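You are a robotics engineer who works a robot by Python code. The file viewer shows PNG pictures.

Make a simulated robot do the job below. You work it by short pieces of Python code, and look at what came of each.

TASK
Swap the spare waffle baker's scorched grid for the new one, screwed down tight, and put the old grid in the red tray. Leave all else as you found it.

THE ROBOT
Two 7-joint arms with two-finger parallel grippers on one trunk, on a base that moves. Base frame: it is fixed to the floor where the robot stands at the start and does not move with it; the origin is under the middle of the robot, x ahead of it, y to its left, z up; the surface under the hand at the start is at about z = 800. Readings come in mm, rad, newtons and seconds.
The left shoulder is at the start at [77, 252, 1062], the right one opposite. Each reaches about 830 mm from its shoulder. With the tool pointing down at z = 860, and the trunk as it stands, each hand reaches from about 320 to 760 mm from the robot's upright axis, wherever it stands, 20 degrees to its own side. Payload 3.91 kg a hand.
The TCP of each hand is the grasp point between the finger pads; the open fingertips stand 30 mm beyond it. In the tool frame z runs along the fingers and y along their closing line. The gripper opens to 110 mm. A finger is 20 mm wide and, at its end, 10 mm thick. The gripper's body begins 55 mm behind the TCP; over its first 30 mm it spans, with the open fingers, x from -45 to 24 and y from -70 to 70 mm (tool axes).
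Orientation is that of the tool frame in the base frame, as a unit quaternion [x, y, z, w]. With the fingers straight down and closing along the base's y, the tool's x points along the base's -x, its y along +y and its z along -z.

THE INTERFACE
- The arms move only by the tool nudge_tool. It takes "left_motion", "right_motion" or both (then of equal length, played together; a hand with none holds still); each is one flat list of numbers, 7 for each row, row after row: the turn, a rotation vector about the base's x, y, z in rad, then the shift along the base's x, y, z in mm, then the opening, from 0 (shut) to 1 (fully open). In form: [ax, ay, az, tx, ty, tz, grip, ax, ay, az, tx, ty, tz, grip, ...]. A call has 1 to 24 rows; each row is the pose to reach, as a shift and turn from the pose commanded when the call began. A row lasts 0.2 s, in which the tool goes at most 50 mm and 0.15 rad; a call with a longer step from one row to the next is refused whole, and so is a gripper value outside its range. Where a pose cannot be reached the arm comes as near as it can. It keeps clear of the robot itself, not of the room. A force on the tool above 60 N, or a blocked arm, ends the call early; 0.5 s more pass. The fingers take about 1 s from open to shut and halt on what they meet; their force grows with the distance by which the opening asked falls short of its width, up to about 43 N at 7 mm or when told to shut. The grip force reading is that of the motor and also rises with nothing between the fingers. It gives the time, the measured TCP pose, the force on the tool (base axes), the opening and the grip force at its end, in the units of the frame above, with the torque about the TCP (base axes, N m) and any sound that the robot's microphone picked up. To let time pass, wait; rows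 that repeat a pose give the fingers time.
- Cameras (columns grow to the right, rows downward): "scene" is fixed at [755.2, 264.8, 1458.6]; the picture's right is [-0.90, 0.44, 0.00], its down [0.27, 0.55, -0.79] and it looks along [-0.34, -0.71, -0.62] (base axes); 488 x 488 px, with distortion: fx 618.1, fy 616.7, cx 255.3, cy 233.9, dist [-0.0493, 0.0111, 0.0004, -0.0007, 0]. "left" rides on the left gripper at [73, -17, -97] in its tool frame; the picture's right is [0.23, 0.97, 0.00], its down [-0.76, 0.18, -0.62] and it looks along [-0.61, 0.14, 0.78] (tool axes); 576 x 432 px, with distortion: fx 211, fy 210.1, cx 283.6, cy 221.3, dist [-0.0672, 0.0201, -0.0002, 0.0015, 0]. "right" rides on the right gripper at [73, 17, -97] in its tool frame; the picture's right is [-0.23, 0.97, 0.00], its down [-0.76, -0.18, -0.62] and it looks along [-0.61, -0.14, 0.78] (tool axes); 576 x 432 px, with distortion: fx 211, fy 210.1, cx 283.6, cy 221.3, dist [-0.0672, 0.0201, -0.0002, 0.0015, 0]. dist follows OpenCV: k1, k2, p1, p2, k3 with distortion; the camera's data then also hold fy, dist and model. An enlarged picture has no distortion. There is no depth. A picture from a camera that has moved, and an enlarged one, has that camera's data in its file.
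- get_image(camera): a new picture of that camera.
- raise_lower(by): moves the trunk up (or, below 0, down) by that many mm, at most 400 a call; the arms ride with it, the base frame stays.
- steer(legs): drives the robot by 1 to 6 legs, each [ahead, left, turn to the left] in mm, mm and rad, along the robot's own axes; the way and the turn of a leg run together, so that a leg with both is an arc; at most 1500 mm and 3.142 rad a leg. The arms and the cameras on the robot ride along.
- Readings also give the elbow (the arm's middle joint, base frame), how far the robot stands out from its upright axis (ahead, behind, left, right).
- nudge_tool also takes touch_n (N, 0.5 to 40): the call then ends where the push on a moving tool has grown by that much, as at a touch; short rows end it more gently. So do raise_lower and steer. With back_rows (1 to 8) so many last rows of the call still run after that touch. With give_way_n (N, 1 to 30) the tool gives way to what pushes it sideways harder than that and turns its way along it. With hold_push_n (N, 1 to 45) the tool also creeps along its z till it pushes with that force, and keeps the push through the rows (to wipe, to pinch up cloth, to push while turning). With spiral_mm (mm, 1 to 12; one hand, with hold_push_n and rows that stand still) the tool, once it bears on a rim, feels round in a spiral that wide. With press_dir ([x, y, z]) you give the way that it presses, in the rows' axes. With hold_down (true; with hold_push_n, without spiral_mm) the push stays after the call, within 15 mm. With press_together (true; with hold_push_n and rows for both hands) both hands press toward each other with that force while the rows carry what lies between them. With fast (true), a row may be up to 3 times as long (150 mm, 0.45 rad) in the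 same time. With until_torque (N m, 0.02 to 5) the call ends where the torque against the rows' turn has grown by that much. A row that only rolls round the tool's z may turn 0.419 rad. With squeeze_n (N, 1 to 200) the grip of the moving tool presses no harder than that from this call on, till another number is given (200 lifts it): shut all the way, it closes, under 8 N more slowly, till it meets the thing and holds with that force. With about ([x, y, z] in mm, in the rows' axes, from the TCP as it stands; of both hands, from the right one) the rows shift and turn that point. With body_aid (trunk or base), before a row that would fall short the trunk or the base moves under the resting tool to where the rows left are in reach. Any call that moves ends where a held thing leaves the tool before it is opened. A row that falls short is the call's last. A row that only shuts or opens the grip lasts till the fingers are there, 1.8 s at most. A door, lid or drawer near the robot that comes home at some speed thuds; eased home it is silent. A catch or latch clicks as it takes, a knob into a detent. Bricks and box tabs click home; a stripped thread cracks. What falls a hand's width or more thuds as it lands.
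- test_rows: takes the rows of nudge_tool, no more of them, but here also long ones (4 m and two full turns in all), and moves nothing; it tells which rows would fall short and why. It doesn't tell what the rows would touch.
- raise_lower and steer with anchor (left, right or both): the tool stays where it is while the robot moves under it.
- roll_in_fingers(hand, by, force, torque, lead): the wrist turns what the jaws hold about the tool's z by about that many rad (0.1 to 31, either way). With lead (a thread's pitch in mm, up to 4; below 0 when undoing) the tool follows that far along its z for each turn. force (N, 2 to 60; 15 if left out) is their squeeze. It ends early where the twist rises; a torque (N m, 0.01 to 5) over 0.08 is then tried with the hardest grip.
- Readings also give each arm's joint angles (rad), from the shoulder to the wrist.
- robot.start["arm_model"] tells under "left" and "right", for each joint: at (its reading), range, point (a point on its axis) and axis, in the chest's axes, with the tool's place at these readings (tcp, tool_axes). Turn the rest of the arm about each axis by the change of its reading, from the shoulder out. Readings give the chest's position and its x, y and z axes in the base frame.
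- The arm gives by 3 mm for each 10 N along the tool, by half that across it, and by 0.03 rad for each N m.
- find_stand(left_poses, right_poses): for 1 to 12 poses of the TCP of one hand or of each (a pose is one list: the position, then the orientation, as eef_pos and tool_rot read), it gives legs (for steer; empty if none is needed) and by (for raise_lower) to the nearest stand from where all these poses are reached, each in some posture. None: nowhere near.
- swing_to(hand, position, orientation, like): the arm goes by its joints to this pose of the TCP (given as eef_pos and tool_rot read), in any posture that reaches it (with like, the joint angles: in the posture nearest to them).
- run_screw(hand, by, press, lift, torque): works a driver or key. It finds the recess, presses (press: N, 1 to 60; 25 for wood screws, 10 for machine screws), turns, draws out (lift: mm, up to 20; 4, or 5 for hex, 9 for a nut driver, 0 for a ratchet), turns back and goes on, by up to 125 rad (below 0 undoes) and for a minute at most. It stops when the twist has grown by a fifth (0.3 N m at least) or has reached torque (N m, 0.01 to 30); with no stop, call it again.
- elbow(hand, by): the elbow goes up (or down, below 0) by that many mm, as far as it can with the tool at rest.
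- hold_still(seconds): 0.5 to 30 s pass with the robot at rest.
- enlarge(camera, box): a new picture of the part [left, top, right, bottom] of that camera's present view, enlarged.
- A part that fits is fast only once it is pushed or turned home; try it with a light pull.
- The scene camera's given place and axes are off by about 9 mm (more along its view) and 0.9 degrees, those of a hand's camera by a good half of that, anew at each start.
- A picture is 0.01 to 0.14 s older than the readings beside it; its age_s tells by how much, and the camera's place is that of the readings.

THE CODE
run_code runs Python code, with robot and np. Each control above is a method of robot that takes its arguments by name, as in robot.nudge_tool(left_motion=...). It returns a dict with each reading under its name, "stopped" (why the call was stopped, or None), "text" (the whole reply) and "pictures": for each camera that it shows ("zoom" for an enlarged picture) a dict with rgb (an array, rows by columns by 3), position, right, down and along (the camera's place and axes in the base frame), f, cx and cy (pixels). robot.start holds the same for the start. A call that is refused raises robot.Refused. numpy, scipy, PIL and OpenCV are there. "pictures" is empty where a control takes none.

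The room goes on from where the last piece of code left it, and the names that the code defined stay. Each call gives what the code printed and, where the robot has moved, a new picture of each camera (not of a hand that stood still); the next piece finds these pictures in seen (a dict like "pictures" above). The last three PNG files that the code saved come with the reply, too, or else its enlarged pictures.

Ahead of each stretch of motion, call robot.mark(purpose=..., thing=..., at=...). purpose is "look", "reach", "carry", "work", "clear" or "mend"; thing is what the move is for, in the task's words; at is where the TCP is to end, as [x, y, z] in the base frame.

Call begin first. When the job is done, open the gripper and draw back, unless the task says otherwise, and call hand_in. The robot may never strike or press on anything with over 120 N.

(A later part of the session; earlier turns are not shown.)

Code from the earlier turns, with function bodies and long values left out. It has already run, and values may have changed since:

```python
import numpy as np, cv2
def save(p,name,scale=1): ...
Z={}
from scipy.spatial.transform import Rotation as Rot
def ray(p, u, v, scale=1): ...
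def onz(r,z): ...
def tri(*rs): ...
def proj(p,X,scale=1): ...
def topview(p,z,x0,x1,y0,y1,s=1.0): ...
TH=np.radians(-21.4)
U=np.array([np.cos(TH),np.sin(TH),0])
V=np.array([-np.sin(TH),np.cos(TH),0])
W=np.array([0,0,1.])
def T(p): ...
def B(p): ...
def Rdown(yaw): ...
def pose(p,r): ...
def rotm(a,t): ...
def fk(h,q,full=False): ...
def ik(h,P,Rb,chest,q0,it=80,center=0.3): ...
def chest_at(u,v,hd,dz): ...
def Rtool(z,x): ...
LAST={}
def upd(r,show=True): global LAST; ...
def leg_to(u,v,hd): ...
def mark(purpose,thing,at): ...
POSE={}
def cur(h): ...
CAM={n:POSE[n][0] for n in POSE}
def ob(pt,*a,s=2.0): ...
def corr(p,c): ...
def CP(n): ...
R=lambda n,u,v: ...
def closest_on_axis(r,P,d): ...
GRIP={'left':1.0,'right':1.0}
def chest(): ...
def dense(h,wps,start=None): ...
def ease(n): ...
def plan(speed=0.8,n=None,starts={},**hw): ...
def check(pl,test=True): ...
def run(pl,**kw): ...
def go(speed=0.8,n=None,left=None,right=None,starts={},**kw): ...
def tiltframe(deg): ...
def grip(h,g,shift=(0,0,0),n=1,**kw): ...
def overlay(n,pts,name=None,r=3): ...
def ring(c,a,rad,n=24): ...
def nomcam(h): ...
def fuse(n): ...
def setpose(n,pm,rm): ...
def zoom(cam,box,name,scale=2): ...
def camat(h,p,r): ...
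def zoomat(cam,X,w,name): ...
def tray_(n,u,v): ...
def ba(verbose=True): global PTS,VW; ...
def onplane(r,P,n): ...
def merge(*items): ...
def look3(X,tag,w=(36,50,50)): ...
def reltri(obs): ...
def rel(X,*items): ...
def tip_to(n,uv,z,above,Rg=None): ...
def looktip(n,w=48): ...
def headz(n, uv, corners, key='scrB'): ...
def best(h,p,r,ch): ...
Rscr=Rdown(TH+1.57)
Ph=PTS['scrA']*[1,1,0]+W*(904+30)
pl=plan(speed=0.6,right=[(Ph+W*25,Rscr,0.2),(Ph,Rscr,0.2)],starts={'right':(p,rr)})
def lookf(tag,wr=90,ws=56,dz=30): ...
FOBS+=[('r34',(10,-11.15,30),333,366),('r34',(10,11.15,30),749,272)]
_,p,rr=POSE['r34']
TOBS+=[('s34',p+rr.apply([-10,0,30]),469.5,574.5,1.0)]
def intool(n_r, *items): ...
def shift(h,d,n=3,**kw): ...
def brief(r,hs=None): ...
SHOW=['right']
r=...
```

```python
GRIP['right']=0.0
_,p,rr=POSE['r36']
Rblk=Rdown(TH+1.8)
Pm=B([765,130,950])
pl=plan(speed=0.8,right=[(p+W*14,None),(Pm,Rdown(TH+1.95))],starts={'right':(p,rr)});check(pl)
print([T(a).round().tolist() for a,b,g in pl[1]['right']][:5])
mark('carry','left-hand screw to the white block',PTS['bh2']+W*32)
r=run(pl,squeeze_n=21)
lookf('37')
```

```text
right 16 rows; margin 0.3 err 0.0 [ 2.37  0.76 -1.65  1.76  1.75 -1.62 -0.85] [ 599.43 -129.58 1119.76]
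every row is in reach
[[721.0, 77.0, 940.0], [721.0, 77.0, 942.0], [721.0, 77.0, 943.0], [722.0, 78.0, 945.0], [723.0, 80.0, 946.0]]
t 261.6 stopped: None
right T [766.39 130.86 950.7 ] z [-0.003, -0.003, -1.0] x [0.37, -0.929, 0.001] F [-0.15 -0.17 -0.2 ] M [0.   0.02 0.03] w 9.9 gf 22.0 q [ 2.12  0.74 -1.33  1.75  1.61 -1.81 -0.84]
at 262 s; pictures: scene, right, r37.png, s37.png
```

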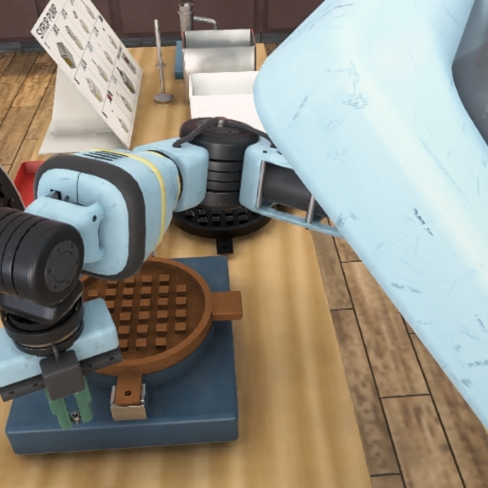

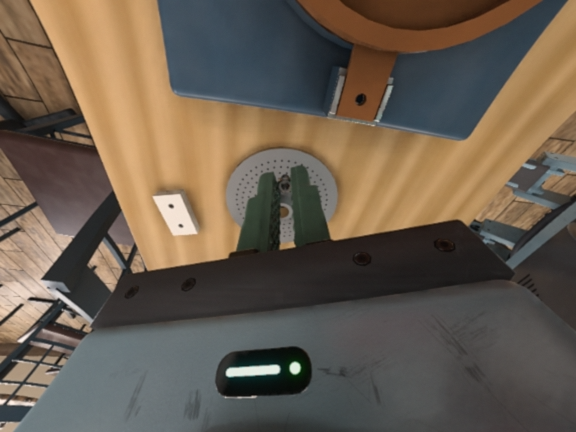

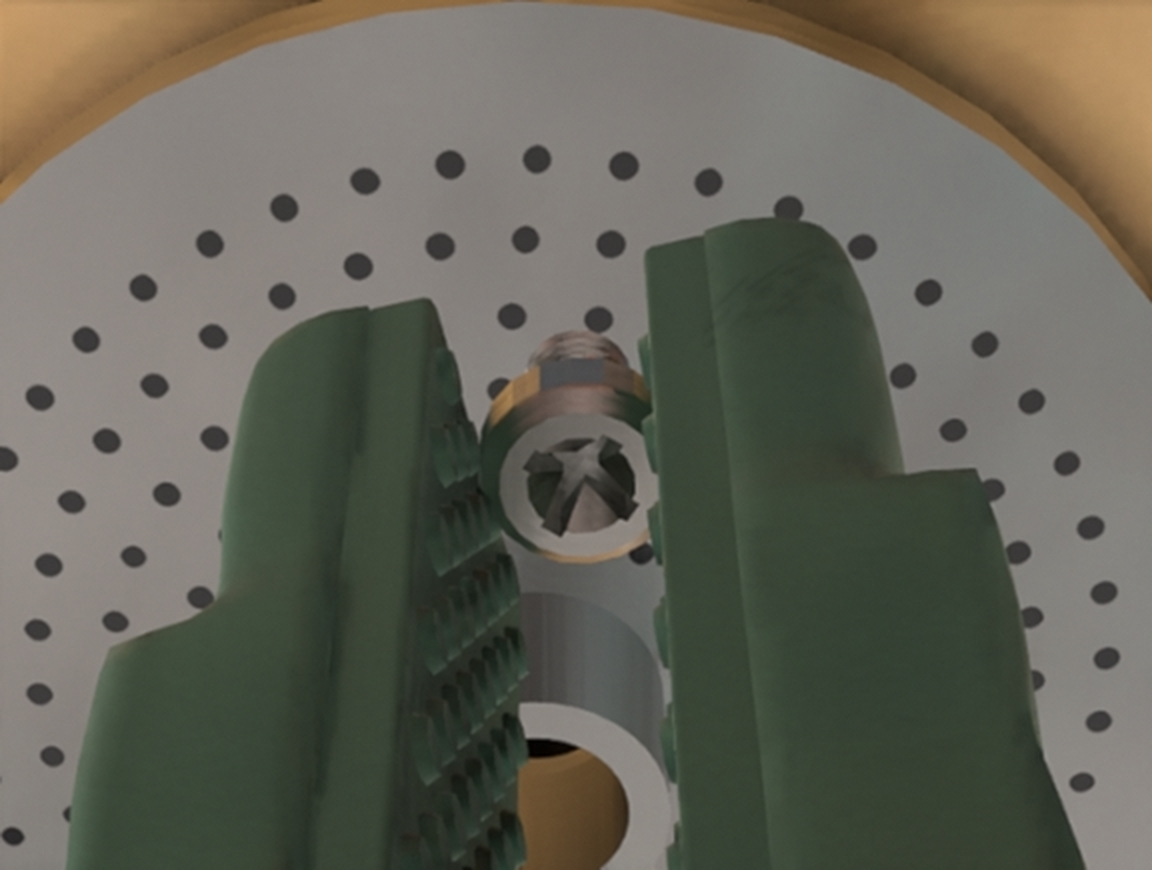

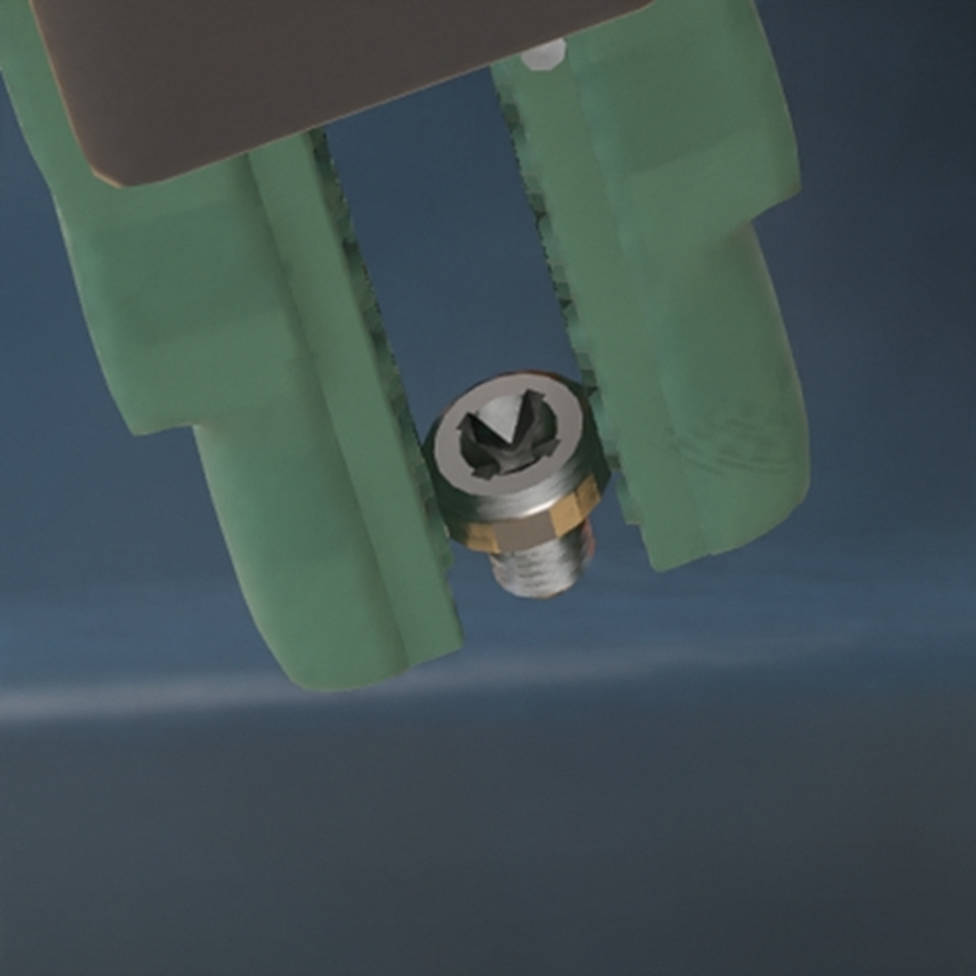

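```python
zoomat('right',(PTS['bh1']+PTS['bh2'])/2,72,'r38');zoomat('right',PTS['scrA'],100,'r39');zoom('scene',[113,376,143,406],'s39')
H,e=intool('r37',('r37',(581,486),(9.9,0,30),(537,273)),('s37',(508,433),(-9.9,0,30),(560,609)));print('head top',H,e)
_,p,rr=POSE['r37']
for n,uv,Xt,ref,x in (('r37',(565,331),(9.9,0,30),(537,273),2.9),('s37',(556,595),(-9.9,0,30),(560,609),-2.9)):
    e=proj(CP(n),p+rr.apply(Xt),2)-np.array(ref)
    print(n,rr.inv().apply(onplane(R(n,*(np.array(uv)+e)),p+rr.apply([H[0]+x,0,0]),rr.apply([1,0,0]))-p))
for nm,uv in (('cyl top',(540,516)),('cyl bottom',(551,541))):
    e=proj(CP('s37'),p+rr.apply((-9.9,0,30)),2)-np.array((560,609))
    print(nm,rr.inv().apply(onplane(R('s37',*(np.array(uv)+e)),p+rr.apply([H[0]-5.45,0,0]),rr.apply([1,0,0]))-p))
```

```text
head top [-0.13  0.01 24.94] [0.02, 0.02]
r37 [ 2.77 -0.11 37.39]
s37 [-3.03 -0.04 37.46]
cyl top [-5.58  0.43 26.53]
cyl bottom [-5.58  0.61 29.14]
at 262 s; pictures: r38.png, r39.png, s39.png
```

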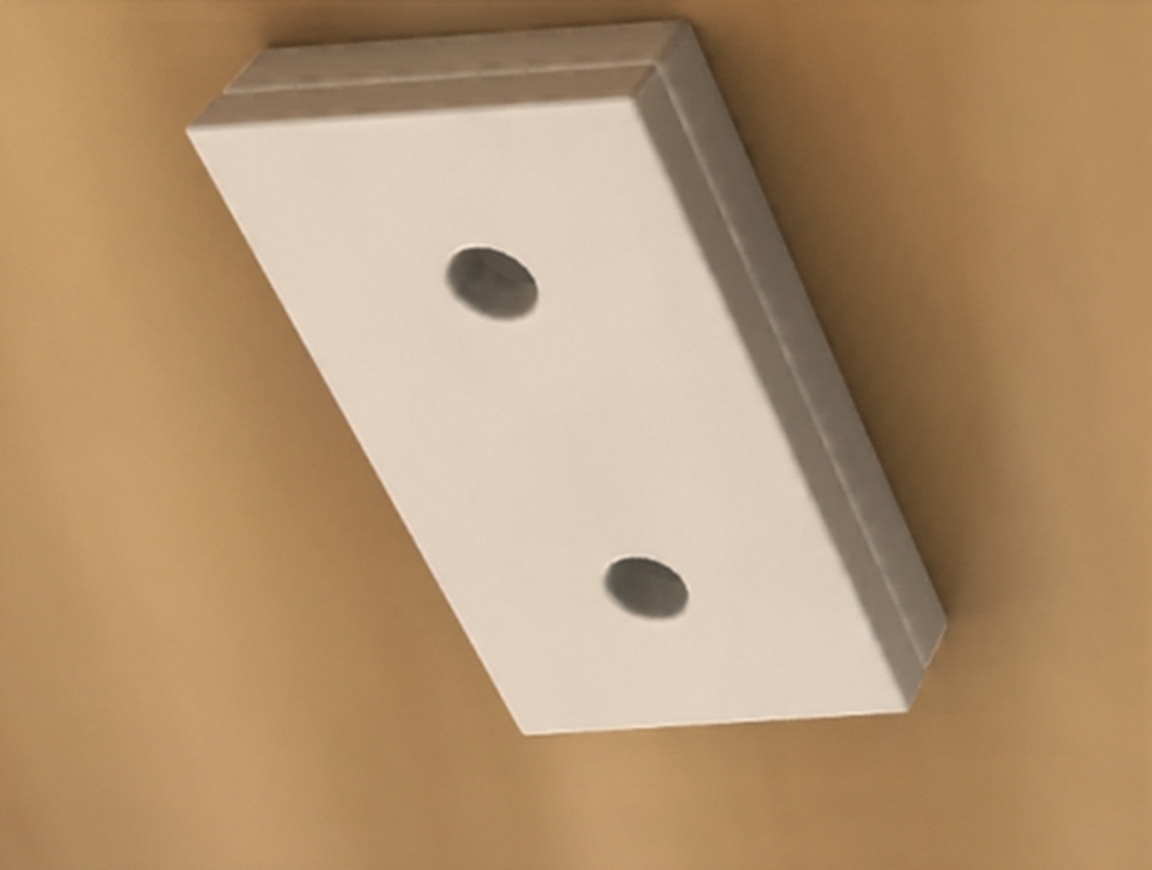

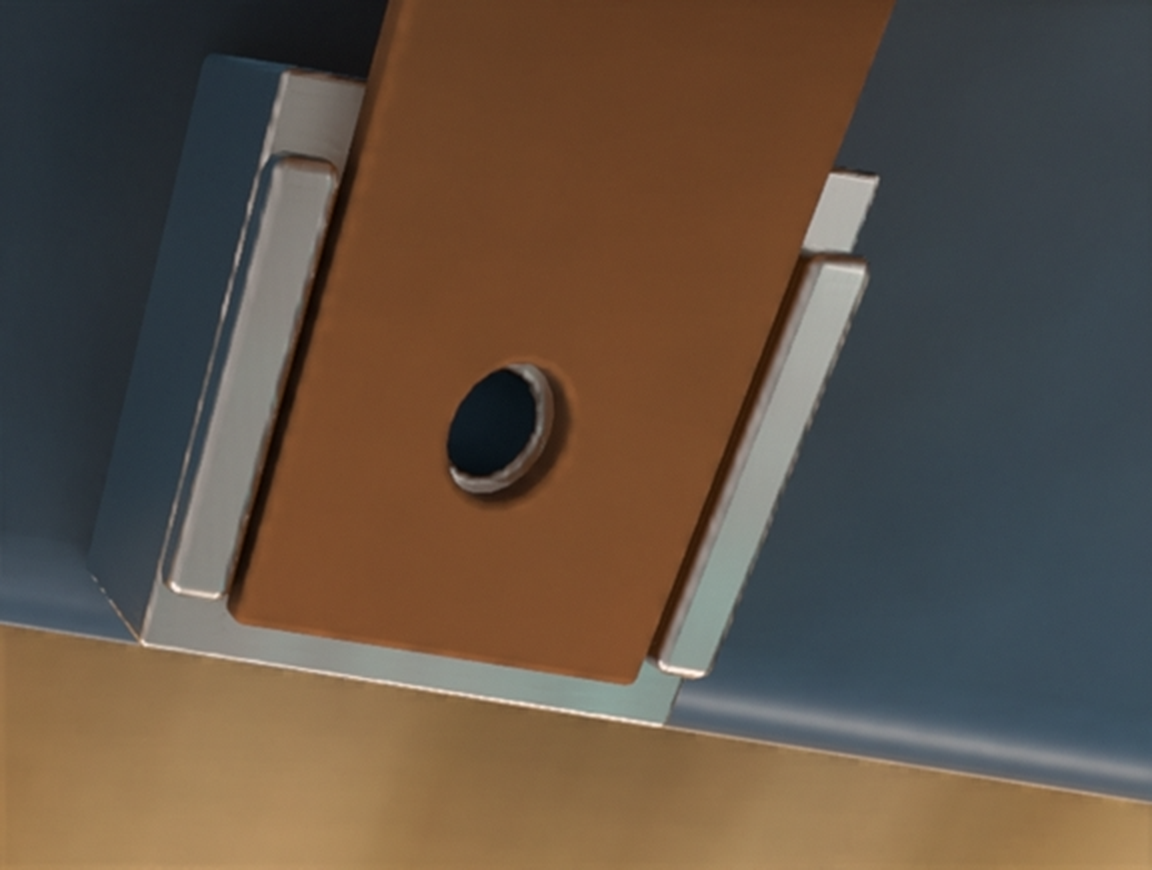

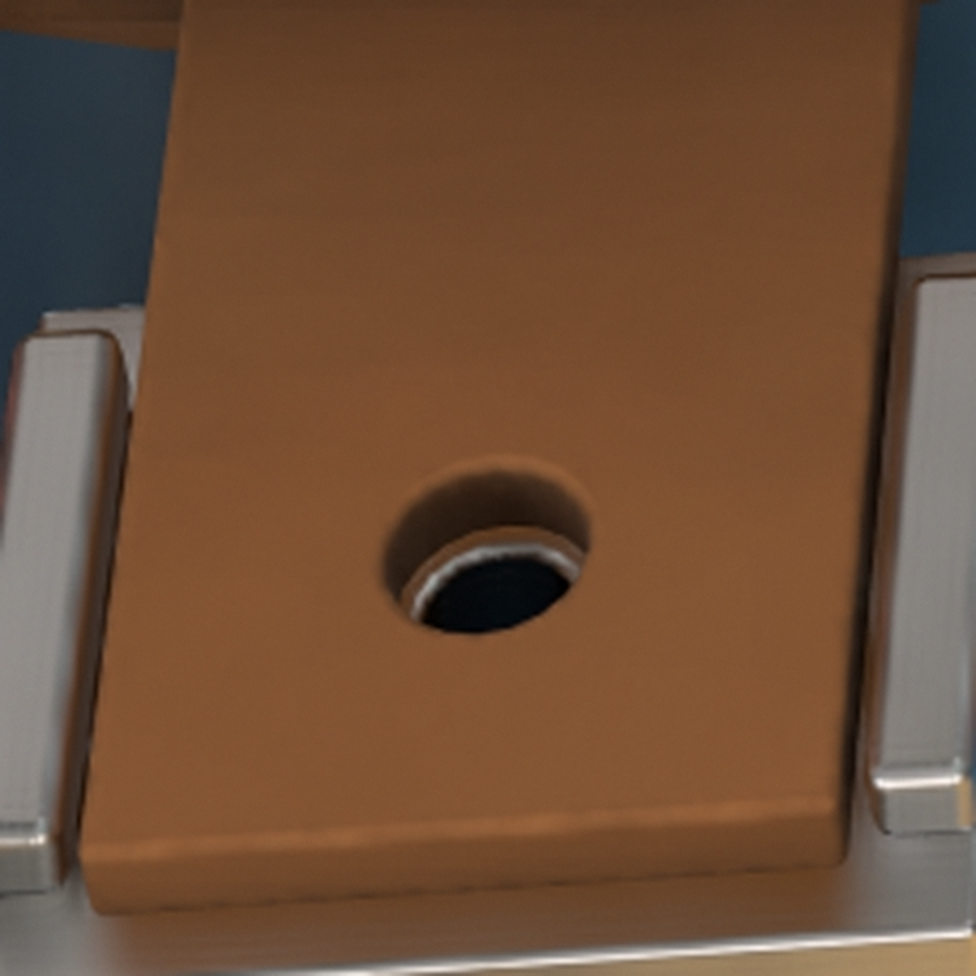

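```python
ob('bh1',('r38',492,283),s=2.5);ob('bh2',('r38',646,588),s=2.5);ob('bc1',('r38',908,712),s=3);ob('bc2',('r38',524,736),s=3);ob('bc3',('r38',634,95),s=3);ob('bc4',('r38',185,129),s=3);ob('bc1low',('r38',948,623),s=4)
ob('postA',('r39',665,726),s=3);ob('postA2',('r39',140,643),s=3);ob('postA3',('r39',282,68),s=3)
ba(False);print({k:T(PTS[k]) for k in ('bh1','bh2','bc1','bc2','bc3','bc4','bc1low')})
STIP=np.array([-0.1,0,37.4])
def vpose(n):
    # tool pose of a view, with the bundle's correction for that view
    h,p,rr=POSE[n];k=(CAM[n],)+tuple(np.round(Z[n]['position'],0));c,M=nomcam(h)
    if k not in VW: return p,rr
    q=corr(Z[n],VW[k]);r2=Rot.from_matrix(np.stack([q['right'],q['down'],q['along']],1)@M.T)
    return q['position']-r2.apply(c),r2
Ph=PTS['bh2']+W*(12+37.4)
pl=plan(speed=0.6,right=[(Ph+W*35-U*10-V*10,Rblk),(Ph,Rblk)],starts={'right':vpose('r38')});check(pl)
r=run(pl)
zoomat('right',PTS['bh2'],128,'r40')
```

```text
{'bh1': array([905.7 , 245.66, 813.35]), 'bh2': array([897.9 , 280.89, 813.06]), 'bc1': array([874.47, 293.68, 813.41]), 'bc2': array([912.67, 302.02, 813.92]), 'bc3': array([890.27, 223.94, 812.99]), 'bc4': array([928.79, 232.65, 813.31]), 'bc1low': array([874.55, 293.63, 800.1 ])}
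right 13 rows; margin 0.36 err 0.0 [ 2.13  0.07 -1.61  0.72  1.6  -1.54 -1.05] [ 653.65   92.49 1060.55]
every row is in reach
t 264.7 stopped: None
right T [898.95 280.44 861.5 ] z [0.0, 0.004, -1.0] x [0.23, -0.973, -0.004] F [-0.06 -0.13  0.  ] M [ 0.01 -0.01  0.01] w 9.9 gf 21.4 q [ 2.06  0.07 -1.43  0.73  1.42 -1.61 -1.05]
at 265 s; pictures: scene, right, r40.png
```

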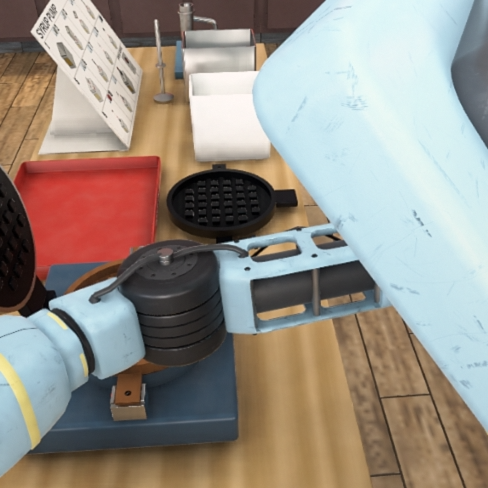

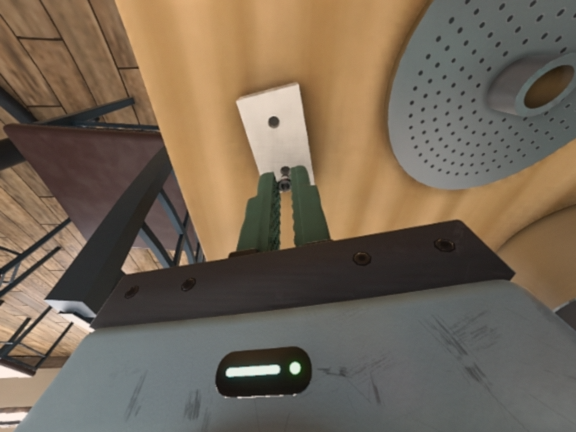

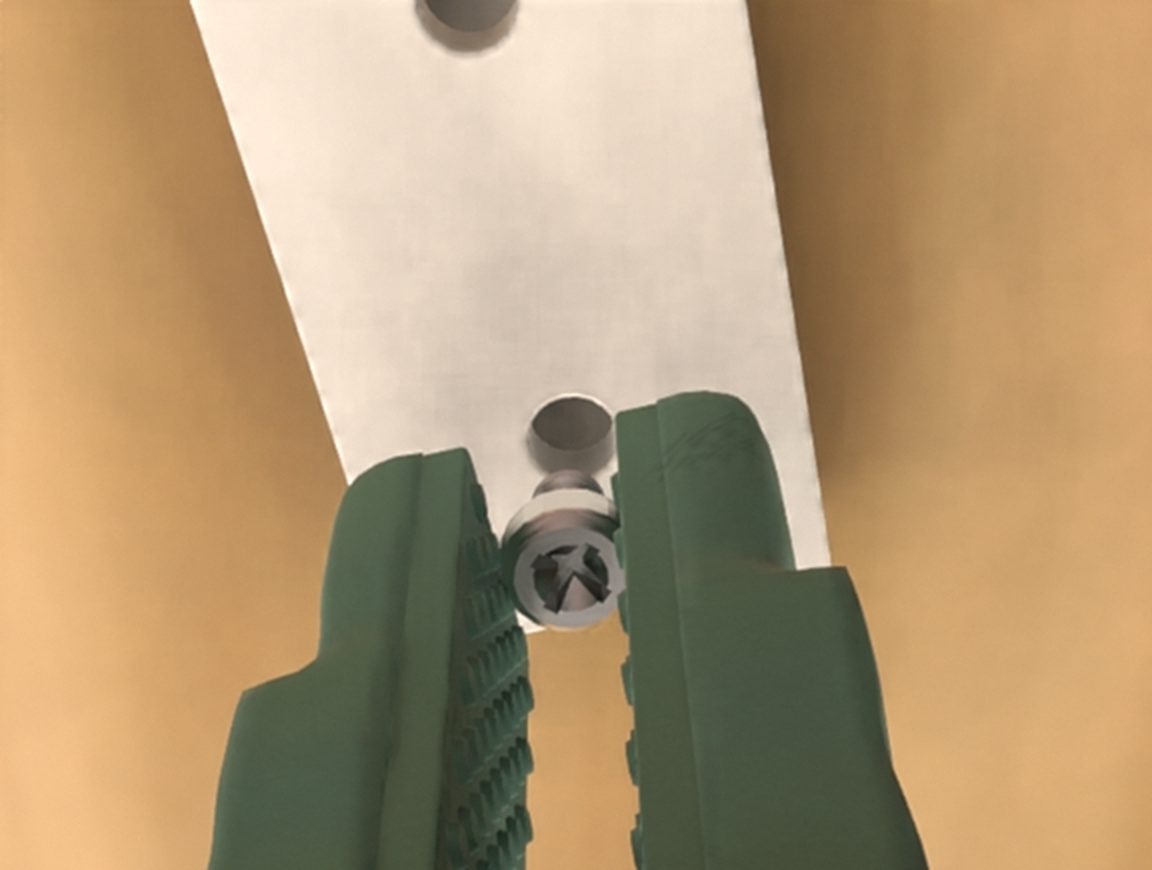

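```python
zoom('right',[200,75,360,195],'r41')
_,p,rr=POSE['r40']
print(rr.inv().apply(onz(R('r40',571,436),813.2)-p))
print([np.linalg.norm(onz(R('r40',526,436),813.2)-onz(R('r40',616,436),813.2))])
```

```text
[ 0.74  0.36 47.55]
[np.float64(7.68603991087359)]
at 265 s; pictures: r41.png
```

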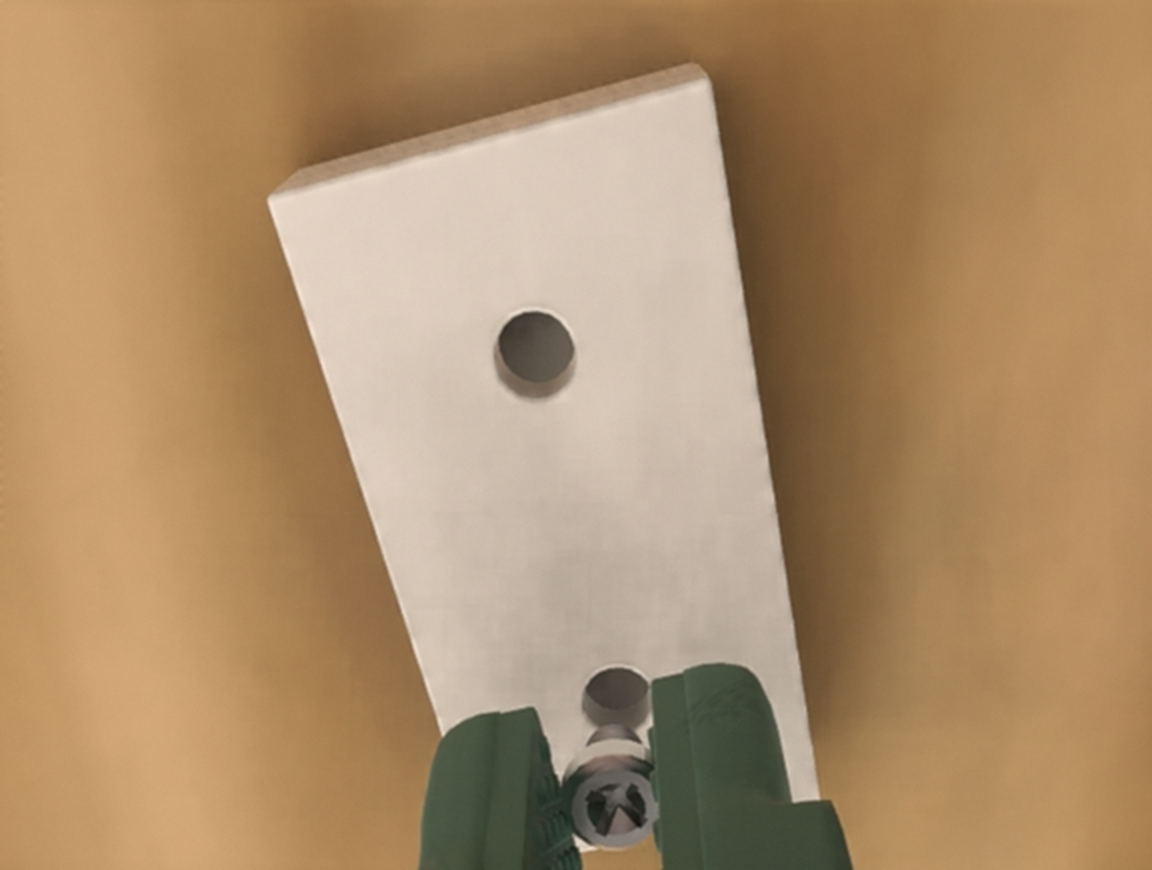

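```python
ob('bh1',('r41',535,353),s=1.5);ob('bh2',('r40',571,436),s=2);ob('bc3',('r41',711,78),s=2.5);ob('bc4',('r41',267,197),s=2.5)
ba(False);print({k:T(PTS[k]) for k in ('bh1','bh2','bc3','bc4')})
p,rr=vpose('r40');Ht=rr.inv().apply(PTS['bh2']-p);print(Ht,T(p))
d=PTS['bh2']-(p+rr.apply(STIP));print(T(d))
def insert(d,depth,touch=3):
    rows=[]
    for f,z in ((0.6,0.35*(d[2]+2)),(1,0.75*(d[2]+2)),(1,d[2]+2),(1,d[2]+0.8)): rows+=[0,0,0,d[0]*f,d[1]*f,z,0]
    for z in np.arange(0.4,depth+0.01,1.0): rows+=[0,0,0,d[0],d[1],d[2]-z,0]
    r=upd(robot.nudge_tool(right_motion=[float(x) for x in rows],touch_n=touch),False);brief(r);return r
if np.hypot(*d[:2])<2:
    r=insert(d,6.4)
    lookf('42')
```

```text
{'bh1': array([906.15, 245.61, 812.94]), 'bh2': array([898.3 , 280.79, 812.71]), 'bc3': array([890.59, 223.9 , 812.67]), 'bc4': array([929.51, 232.74, 812.56])}
[ 0.38  0.3  48.25] [898.47 281.02 860.96]
[ -0.18  -0.49 -10.85]
t 267.1 stopped: None
right T [896.51 278.73 846.3 ] z [0.003, 0.005, -1.0] x [0.23, -0.973, -0.005] F [ 0.26 -0.65  2.1 ] M [ 0.03 -0.05 -0.01] w 9.9 gf 22.0 q [ 2.04  0.08 -1.43  0.75  1.41 -1.58 -1.04]
at 267 s; pictures: scene, right, r42.png, s42.png
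```

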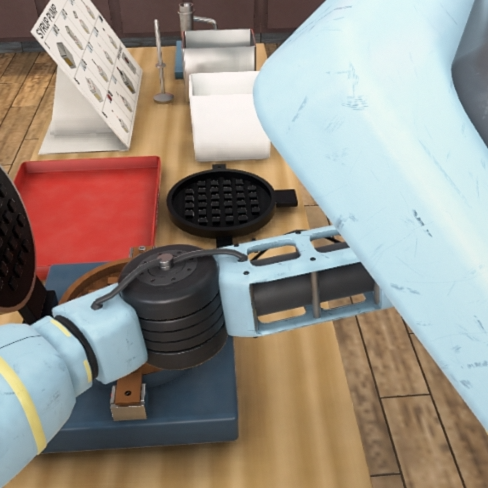

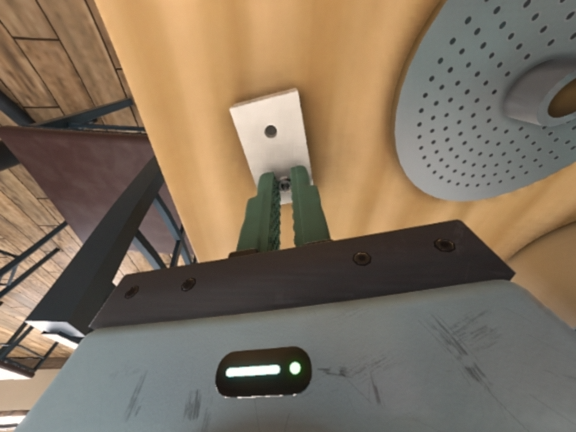

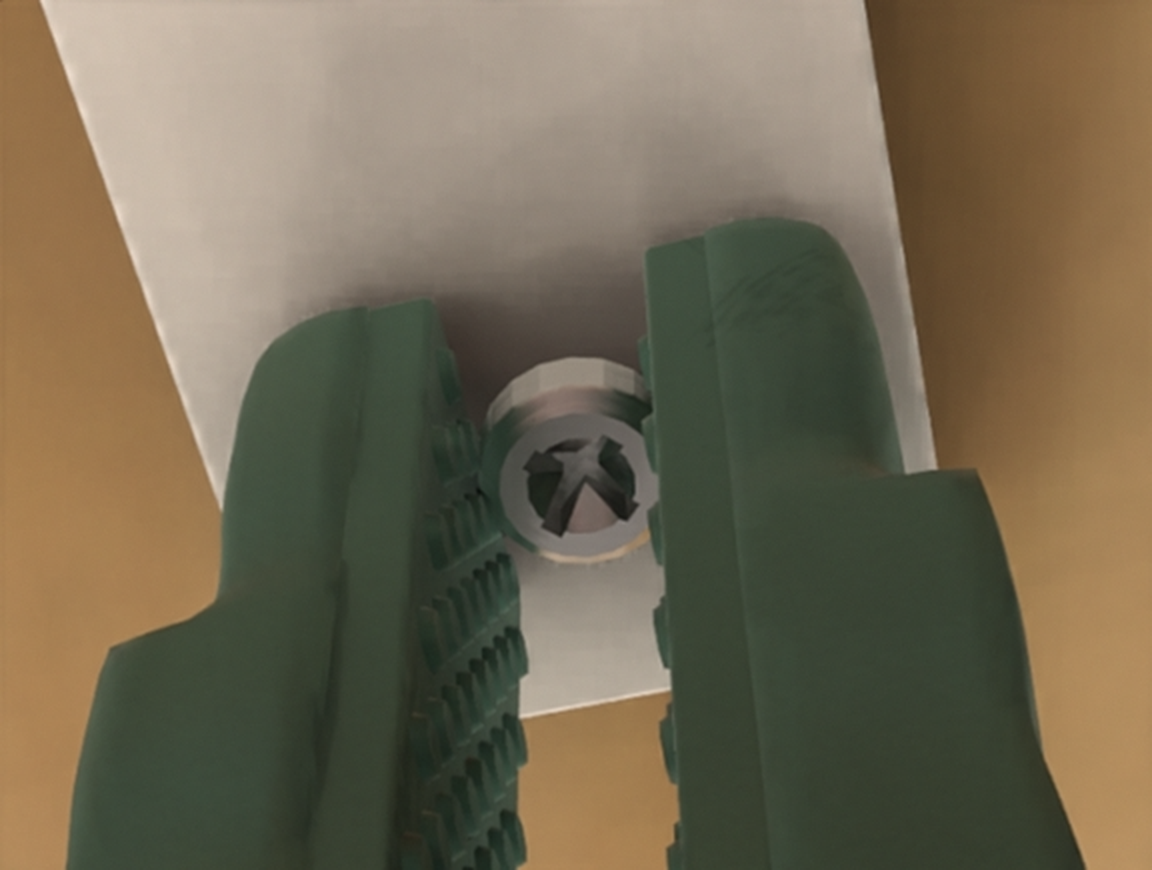

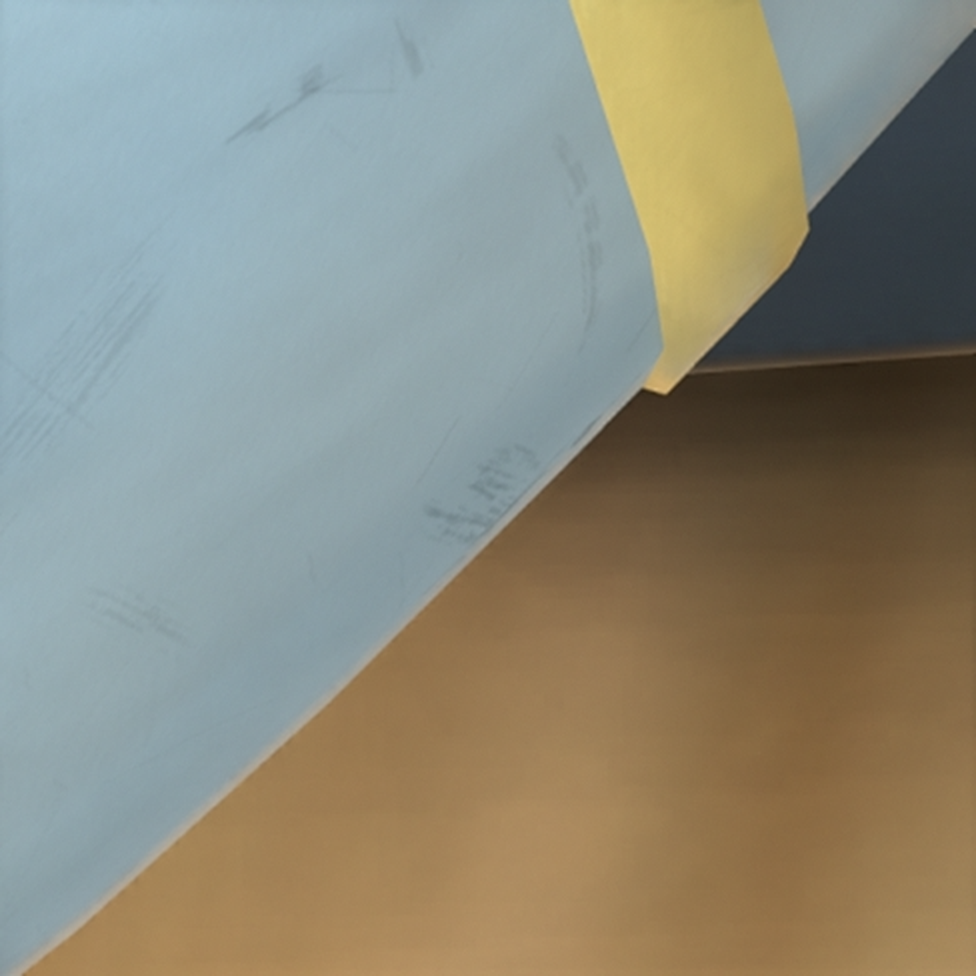

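```python
zoom('right',[200,75,360,195],'r43');PARK_A=POSE['r43'][1:]
mark('clear','left-hand screw',cur('right')[0]+W*25)
r=grip('right',0.2)
zoom('right',[200,80,360,200],'r44')
p,rr=POSE['r44'][1:]
RscrB=Rdown(TH+1.5);Ph=PTS['scrB']*[1,1,0]+W*934
pl=plan(speed=0.9,right=[(p+W*30,None),(B([840,215,940]),None),(B([740,100,968]),None),(B([705,-60,968]),Rdown(TH+1.6)),(Ph+W*22,RscrB),(Ph,RscrB)],starts={'right':(p,rr)});check(pl)
print([T(a).round().tolist() for a,b,g in pl[1]['right']])
```

```text
t 267.7 stopped: None
right T [897.29 279.47 843.6 ] z [0.003, 0.005, -1.0] x [0.23, -0.973, -0.005] F [ 0.21  0.3  -0.7 ] M [-0.01  0.01 -0.01] w 21.9 gf 0.0 q [ 2.03  0.08 -1.43  0.75  1.41 -1.58 -1.04]
right 21 rows; margin 0.2 err 0.0 [ 2.19  1.43 -1.46  1.71  1.6  -1.74 -1.11] [ 430.08 -266.16 1070.78]
every row is in reach
[[897.0, 279.0, 853.0], [897.0, 279.0, 870.0], [894.0, 276.0, 890.0], [877.0, 257.0, 913.0], [854.0, 231.0, 932.0], [833.0, 207.0, 943.0], [809.0, 184.0, 952.0], [784.0, 160.0, 960.0], [761.0, 135.0, 965.0], [744.0, 108.0, 968.0], [732.0, 79.0, 968.0], [722.0, 48.0, 968.0], [714.0, 14.0, 968.0], [708.0, -20.0, 968.0], [705.0, -54.0, 968.0], [707.0, -91.0, 968.0], [713.0, -134.0, 965.0], [719.0, -169.0, 961.0], [722.0, -180.0, 957.0], [722.0, -180.0, 944.0], [722.0, -180.0, 934.0]]
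at 268 s; pictures: scene, right, r43.png, r44.png
```

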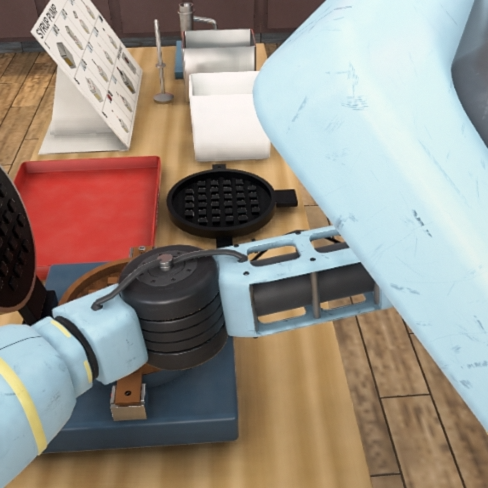

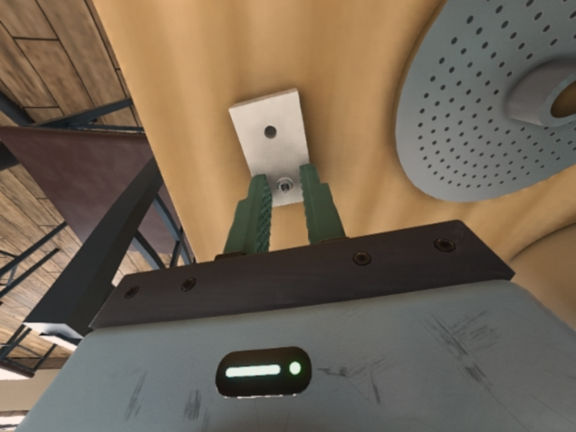

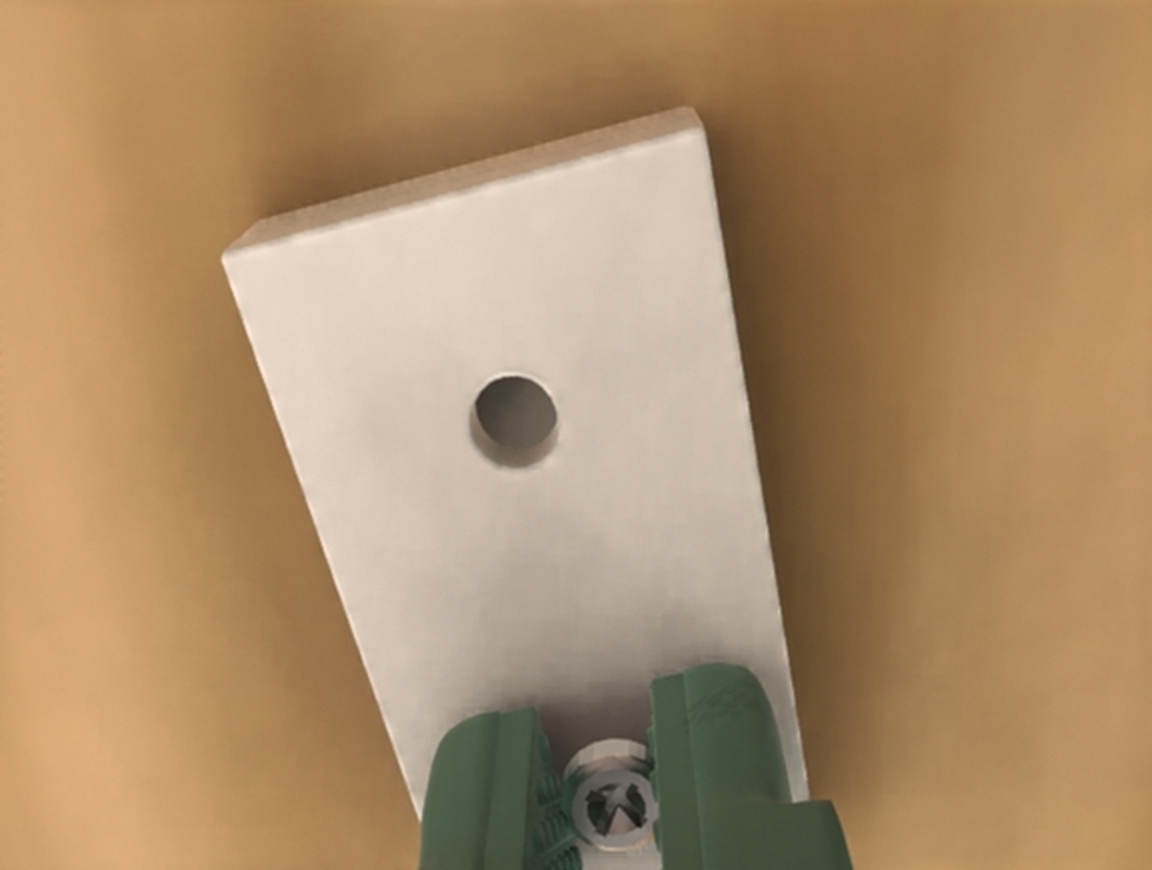

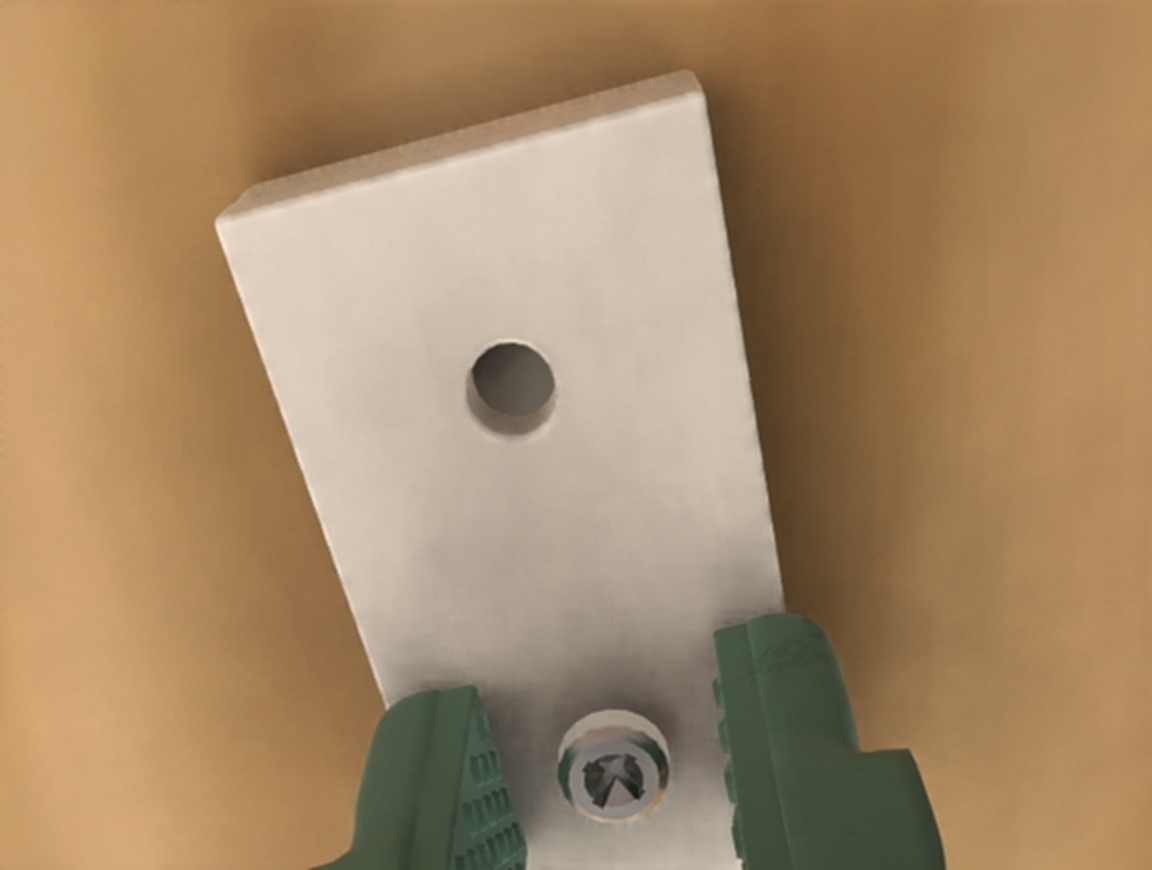

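```python
mark('reach','right-hand screw',Ph-W*14)
r=run(pl)
lookf('45',dz=35,ws=44)
```

```text
t 272.3 stopped: None
right T [ 720.77 -178.08  934.9 ] z [-0.005, -0.004, -1.0] x [-0.07, -0.998, 0.004] F [ 0.28 -0.43 -0.6 ] M [ 0.03  0.03 -0.01] w 21.9 gf 0.0 q [ 2.04  1.43 -1.28  1.72  1.58 -1.77 -1.11]
at 272 s; pictures: scene, right, r45.png, s45.png
```

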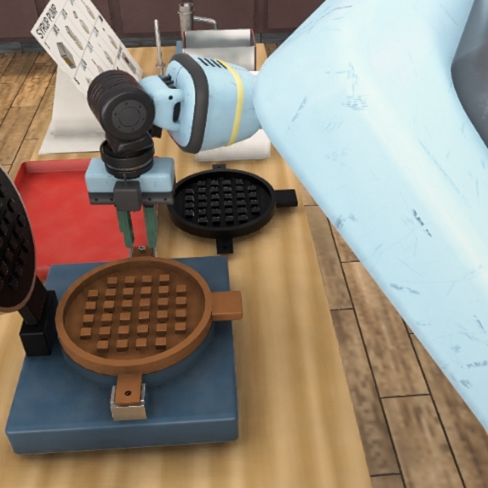

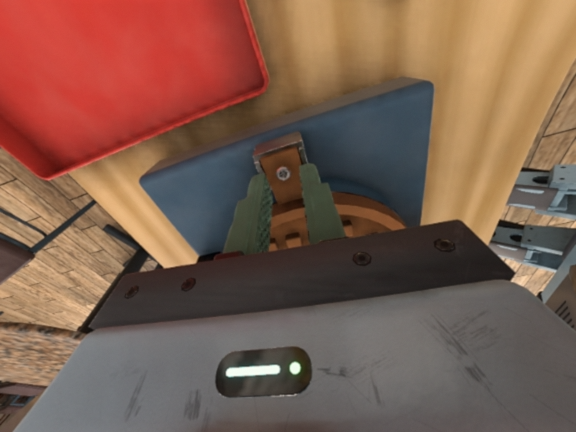

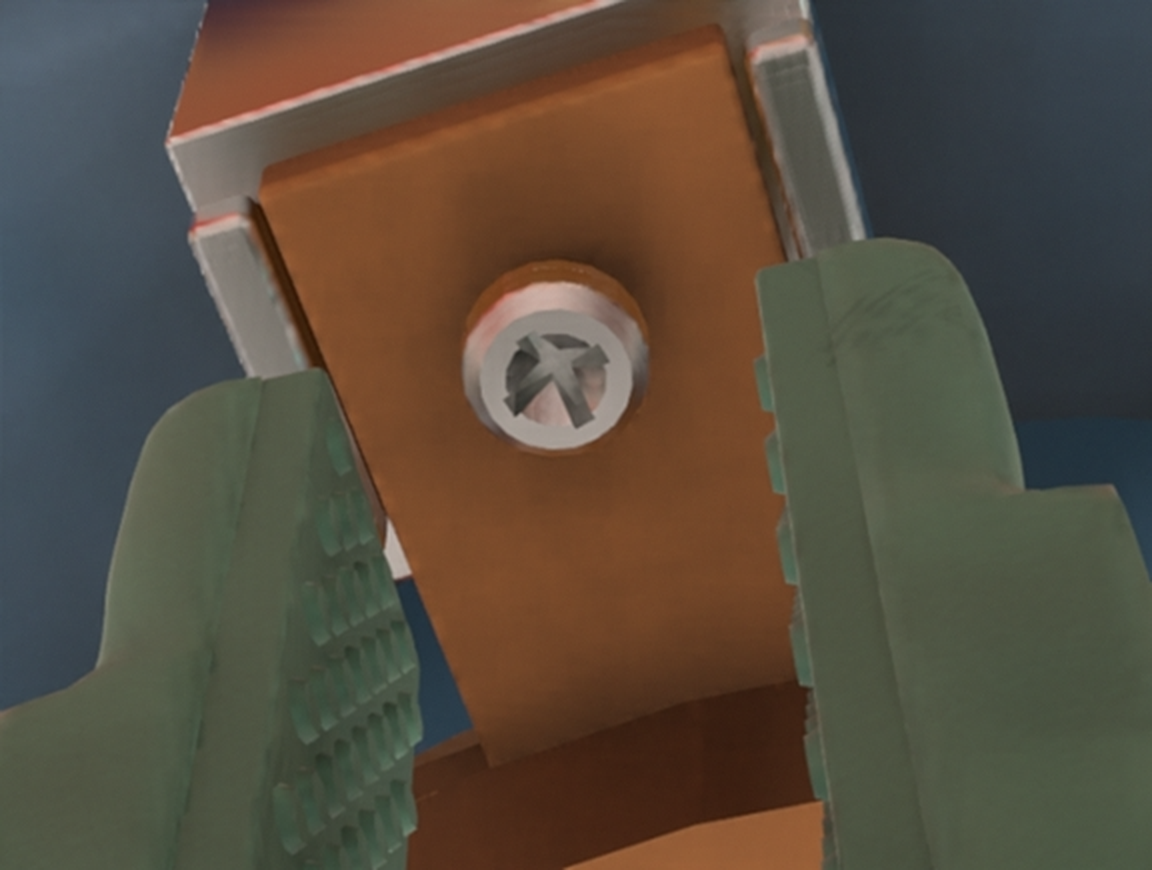

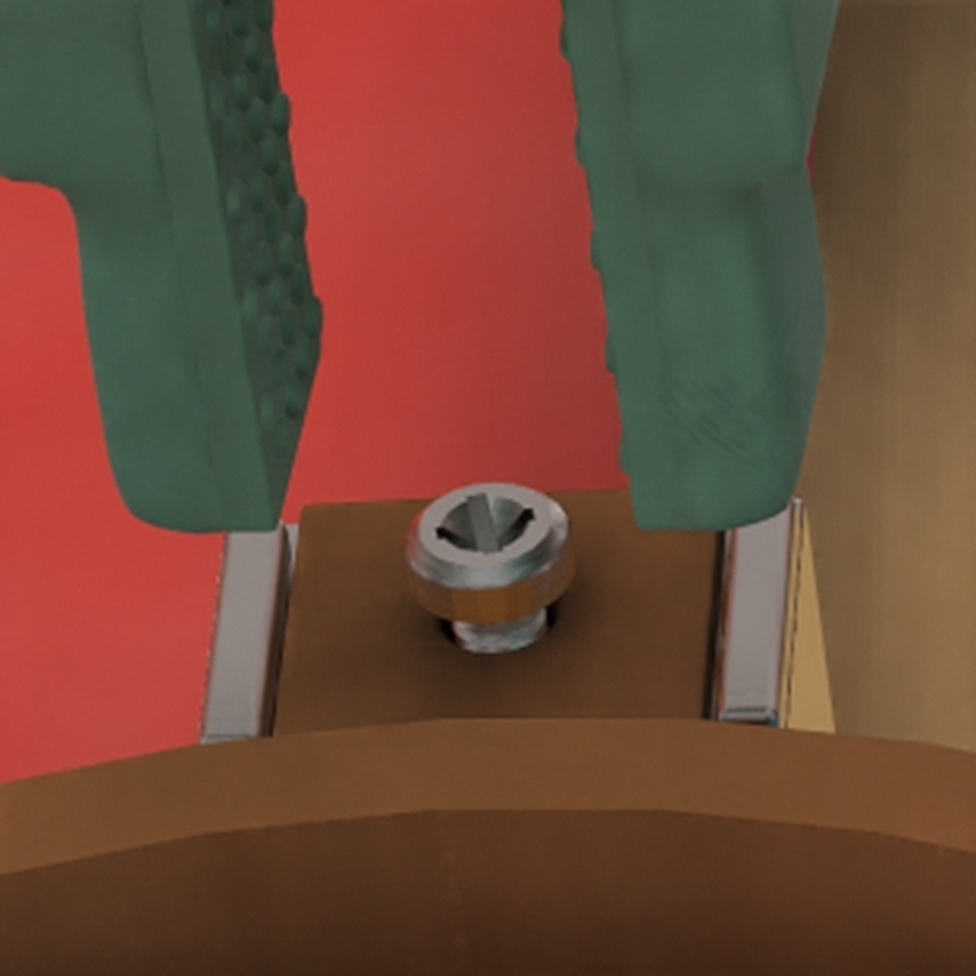

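```python
H,e=intool('r45',('r45',(556,379),(9.9,0,30),(541,319)),('s45',(485,525),(-9.9,0,30),(458.5,530)));print(H,e)
_,p,rr=POSE['r45']
if np.hypot(H[0],H[1])<3.5 and 37<H[2]<42:
    r=shift('right',rr.apply(H-[0,0,24.8]),4,touch_n=4)
    lookf('46',ws=44)
    if not r['stopped']:
        mark('work','right-hand screw of the scorched grid',cur('right')[0]+W*5)
        r=upd(robot.roll_in_fingers(hand='right',by=-25,force=15,lead=-1.0),False);brief(r)
        lookf('47',ws=44)
```

```text
[ 1.92 -1.07 39.2 ] [0.01, 0.01]
t 273.5 stopped: None
right T [ 723.29 -181.5   921.6 ] z [-0.002, -0.003, -1.0] x [-0.071, -0.997, 0.003] F [ 0.11  0.26 -0.3 ] M [0.02 0.03 0.  ] w 21.9 gf 0.1 q [ 2.01  1.43 -1.29  1.71  1.57 -1.73 -1.12]
t 298.4 stopped: it has come off its thread and is still held
right T [ 722.26 -180.51  928.7 ] z [0.0, 0.0, -1.0] x [0.973, -0.229, 0.0] F [-0.33  0.3   0.1 ] M [-0.01  0.03  0.  ] w 9.8 gf 23.9 q [ 1.42  1.34 -0.56  1.71  1.46 -1.9  -2.54]
  > fingers rolled: -10.821
  > strokes: 4
  > stopped: it has come off its thread and is still held
at 298 s; pictures: scene, right, s46.png, r47.png, s47.png
```

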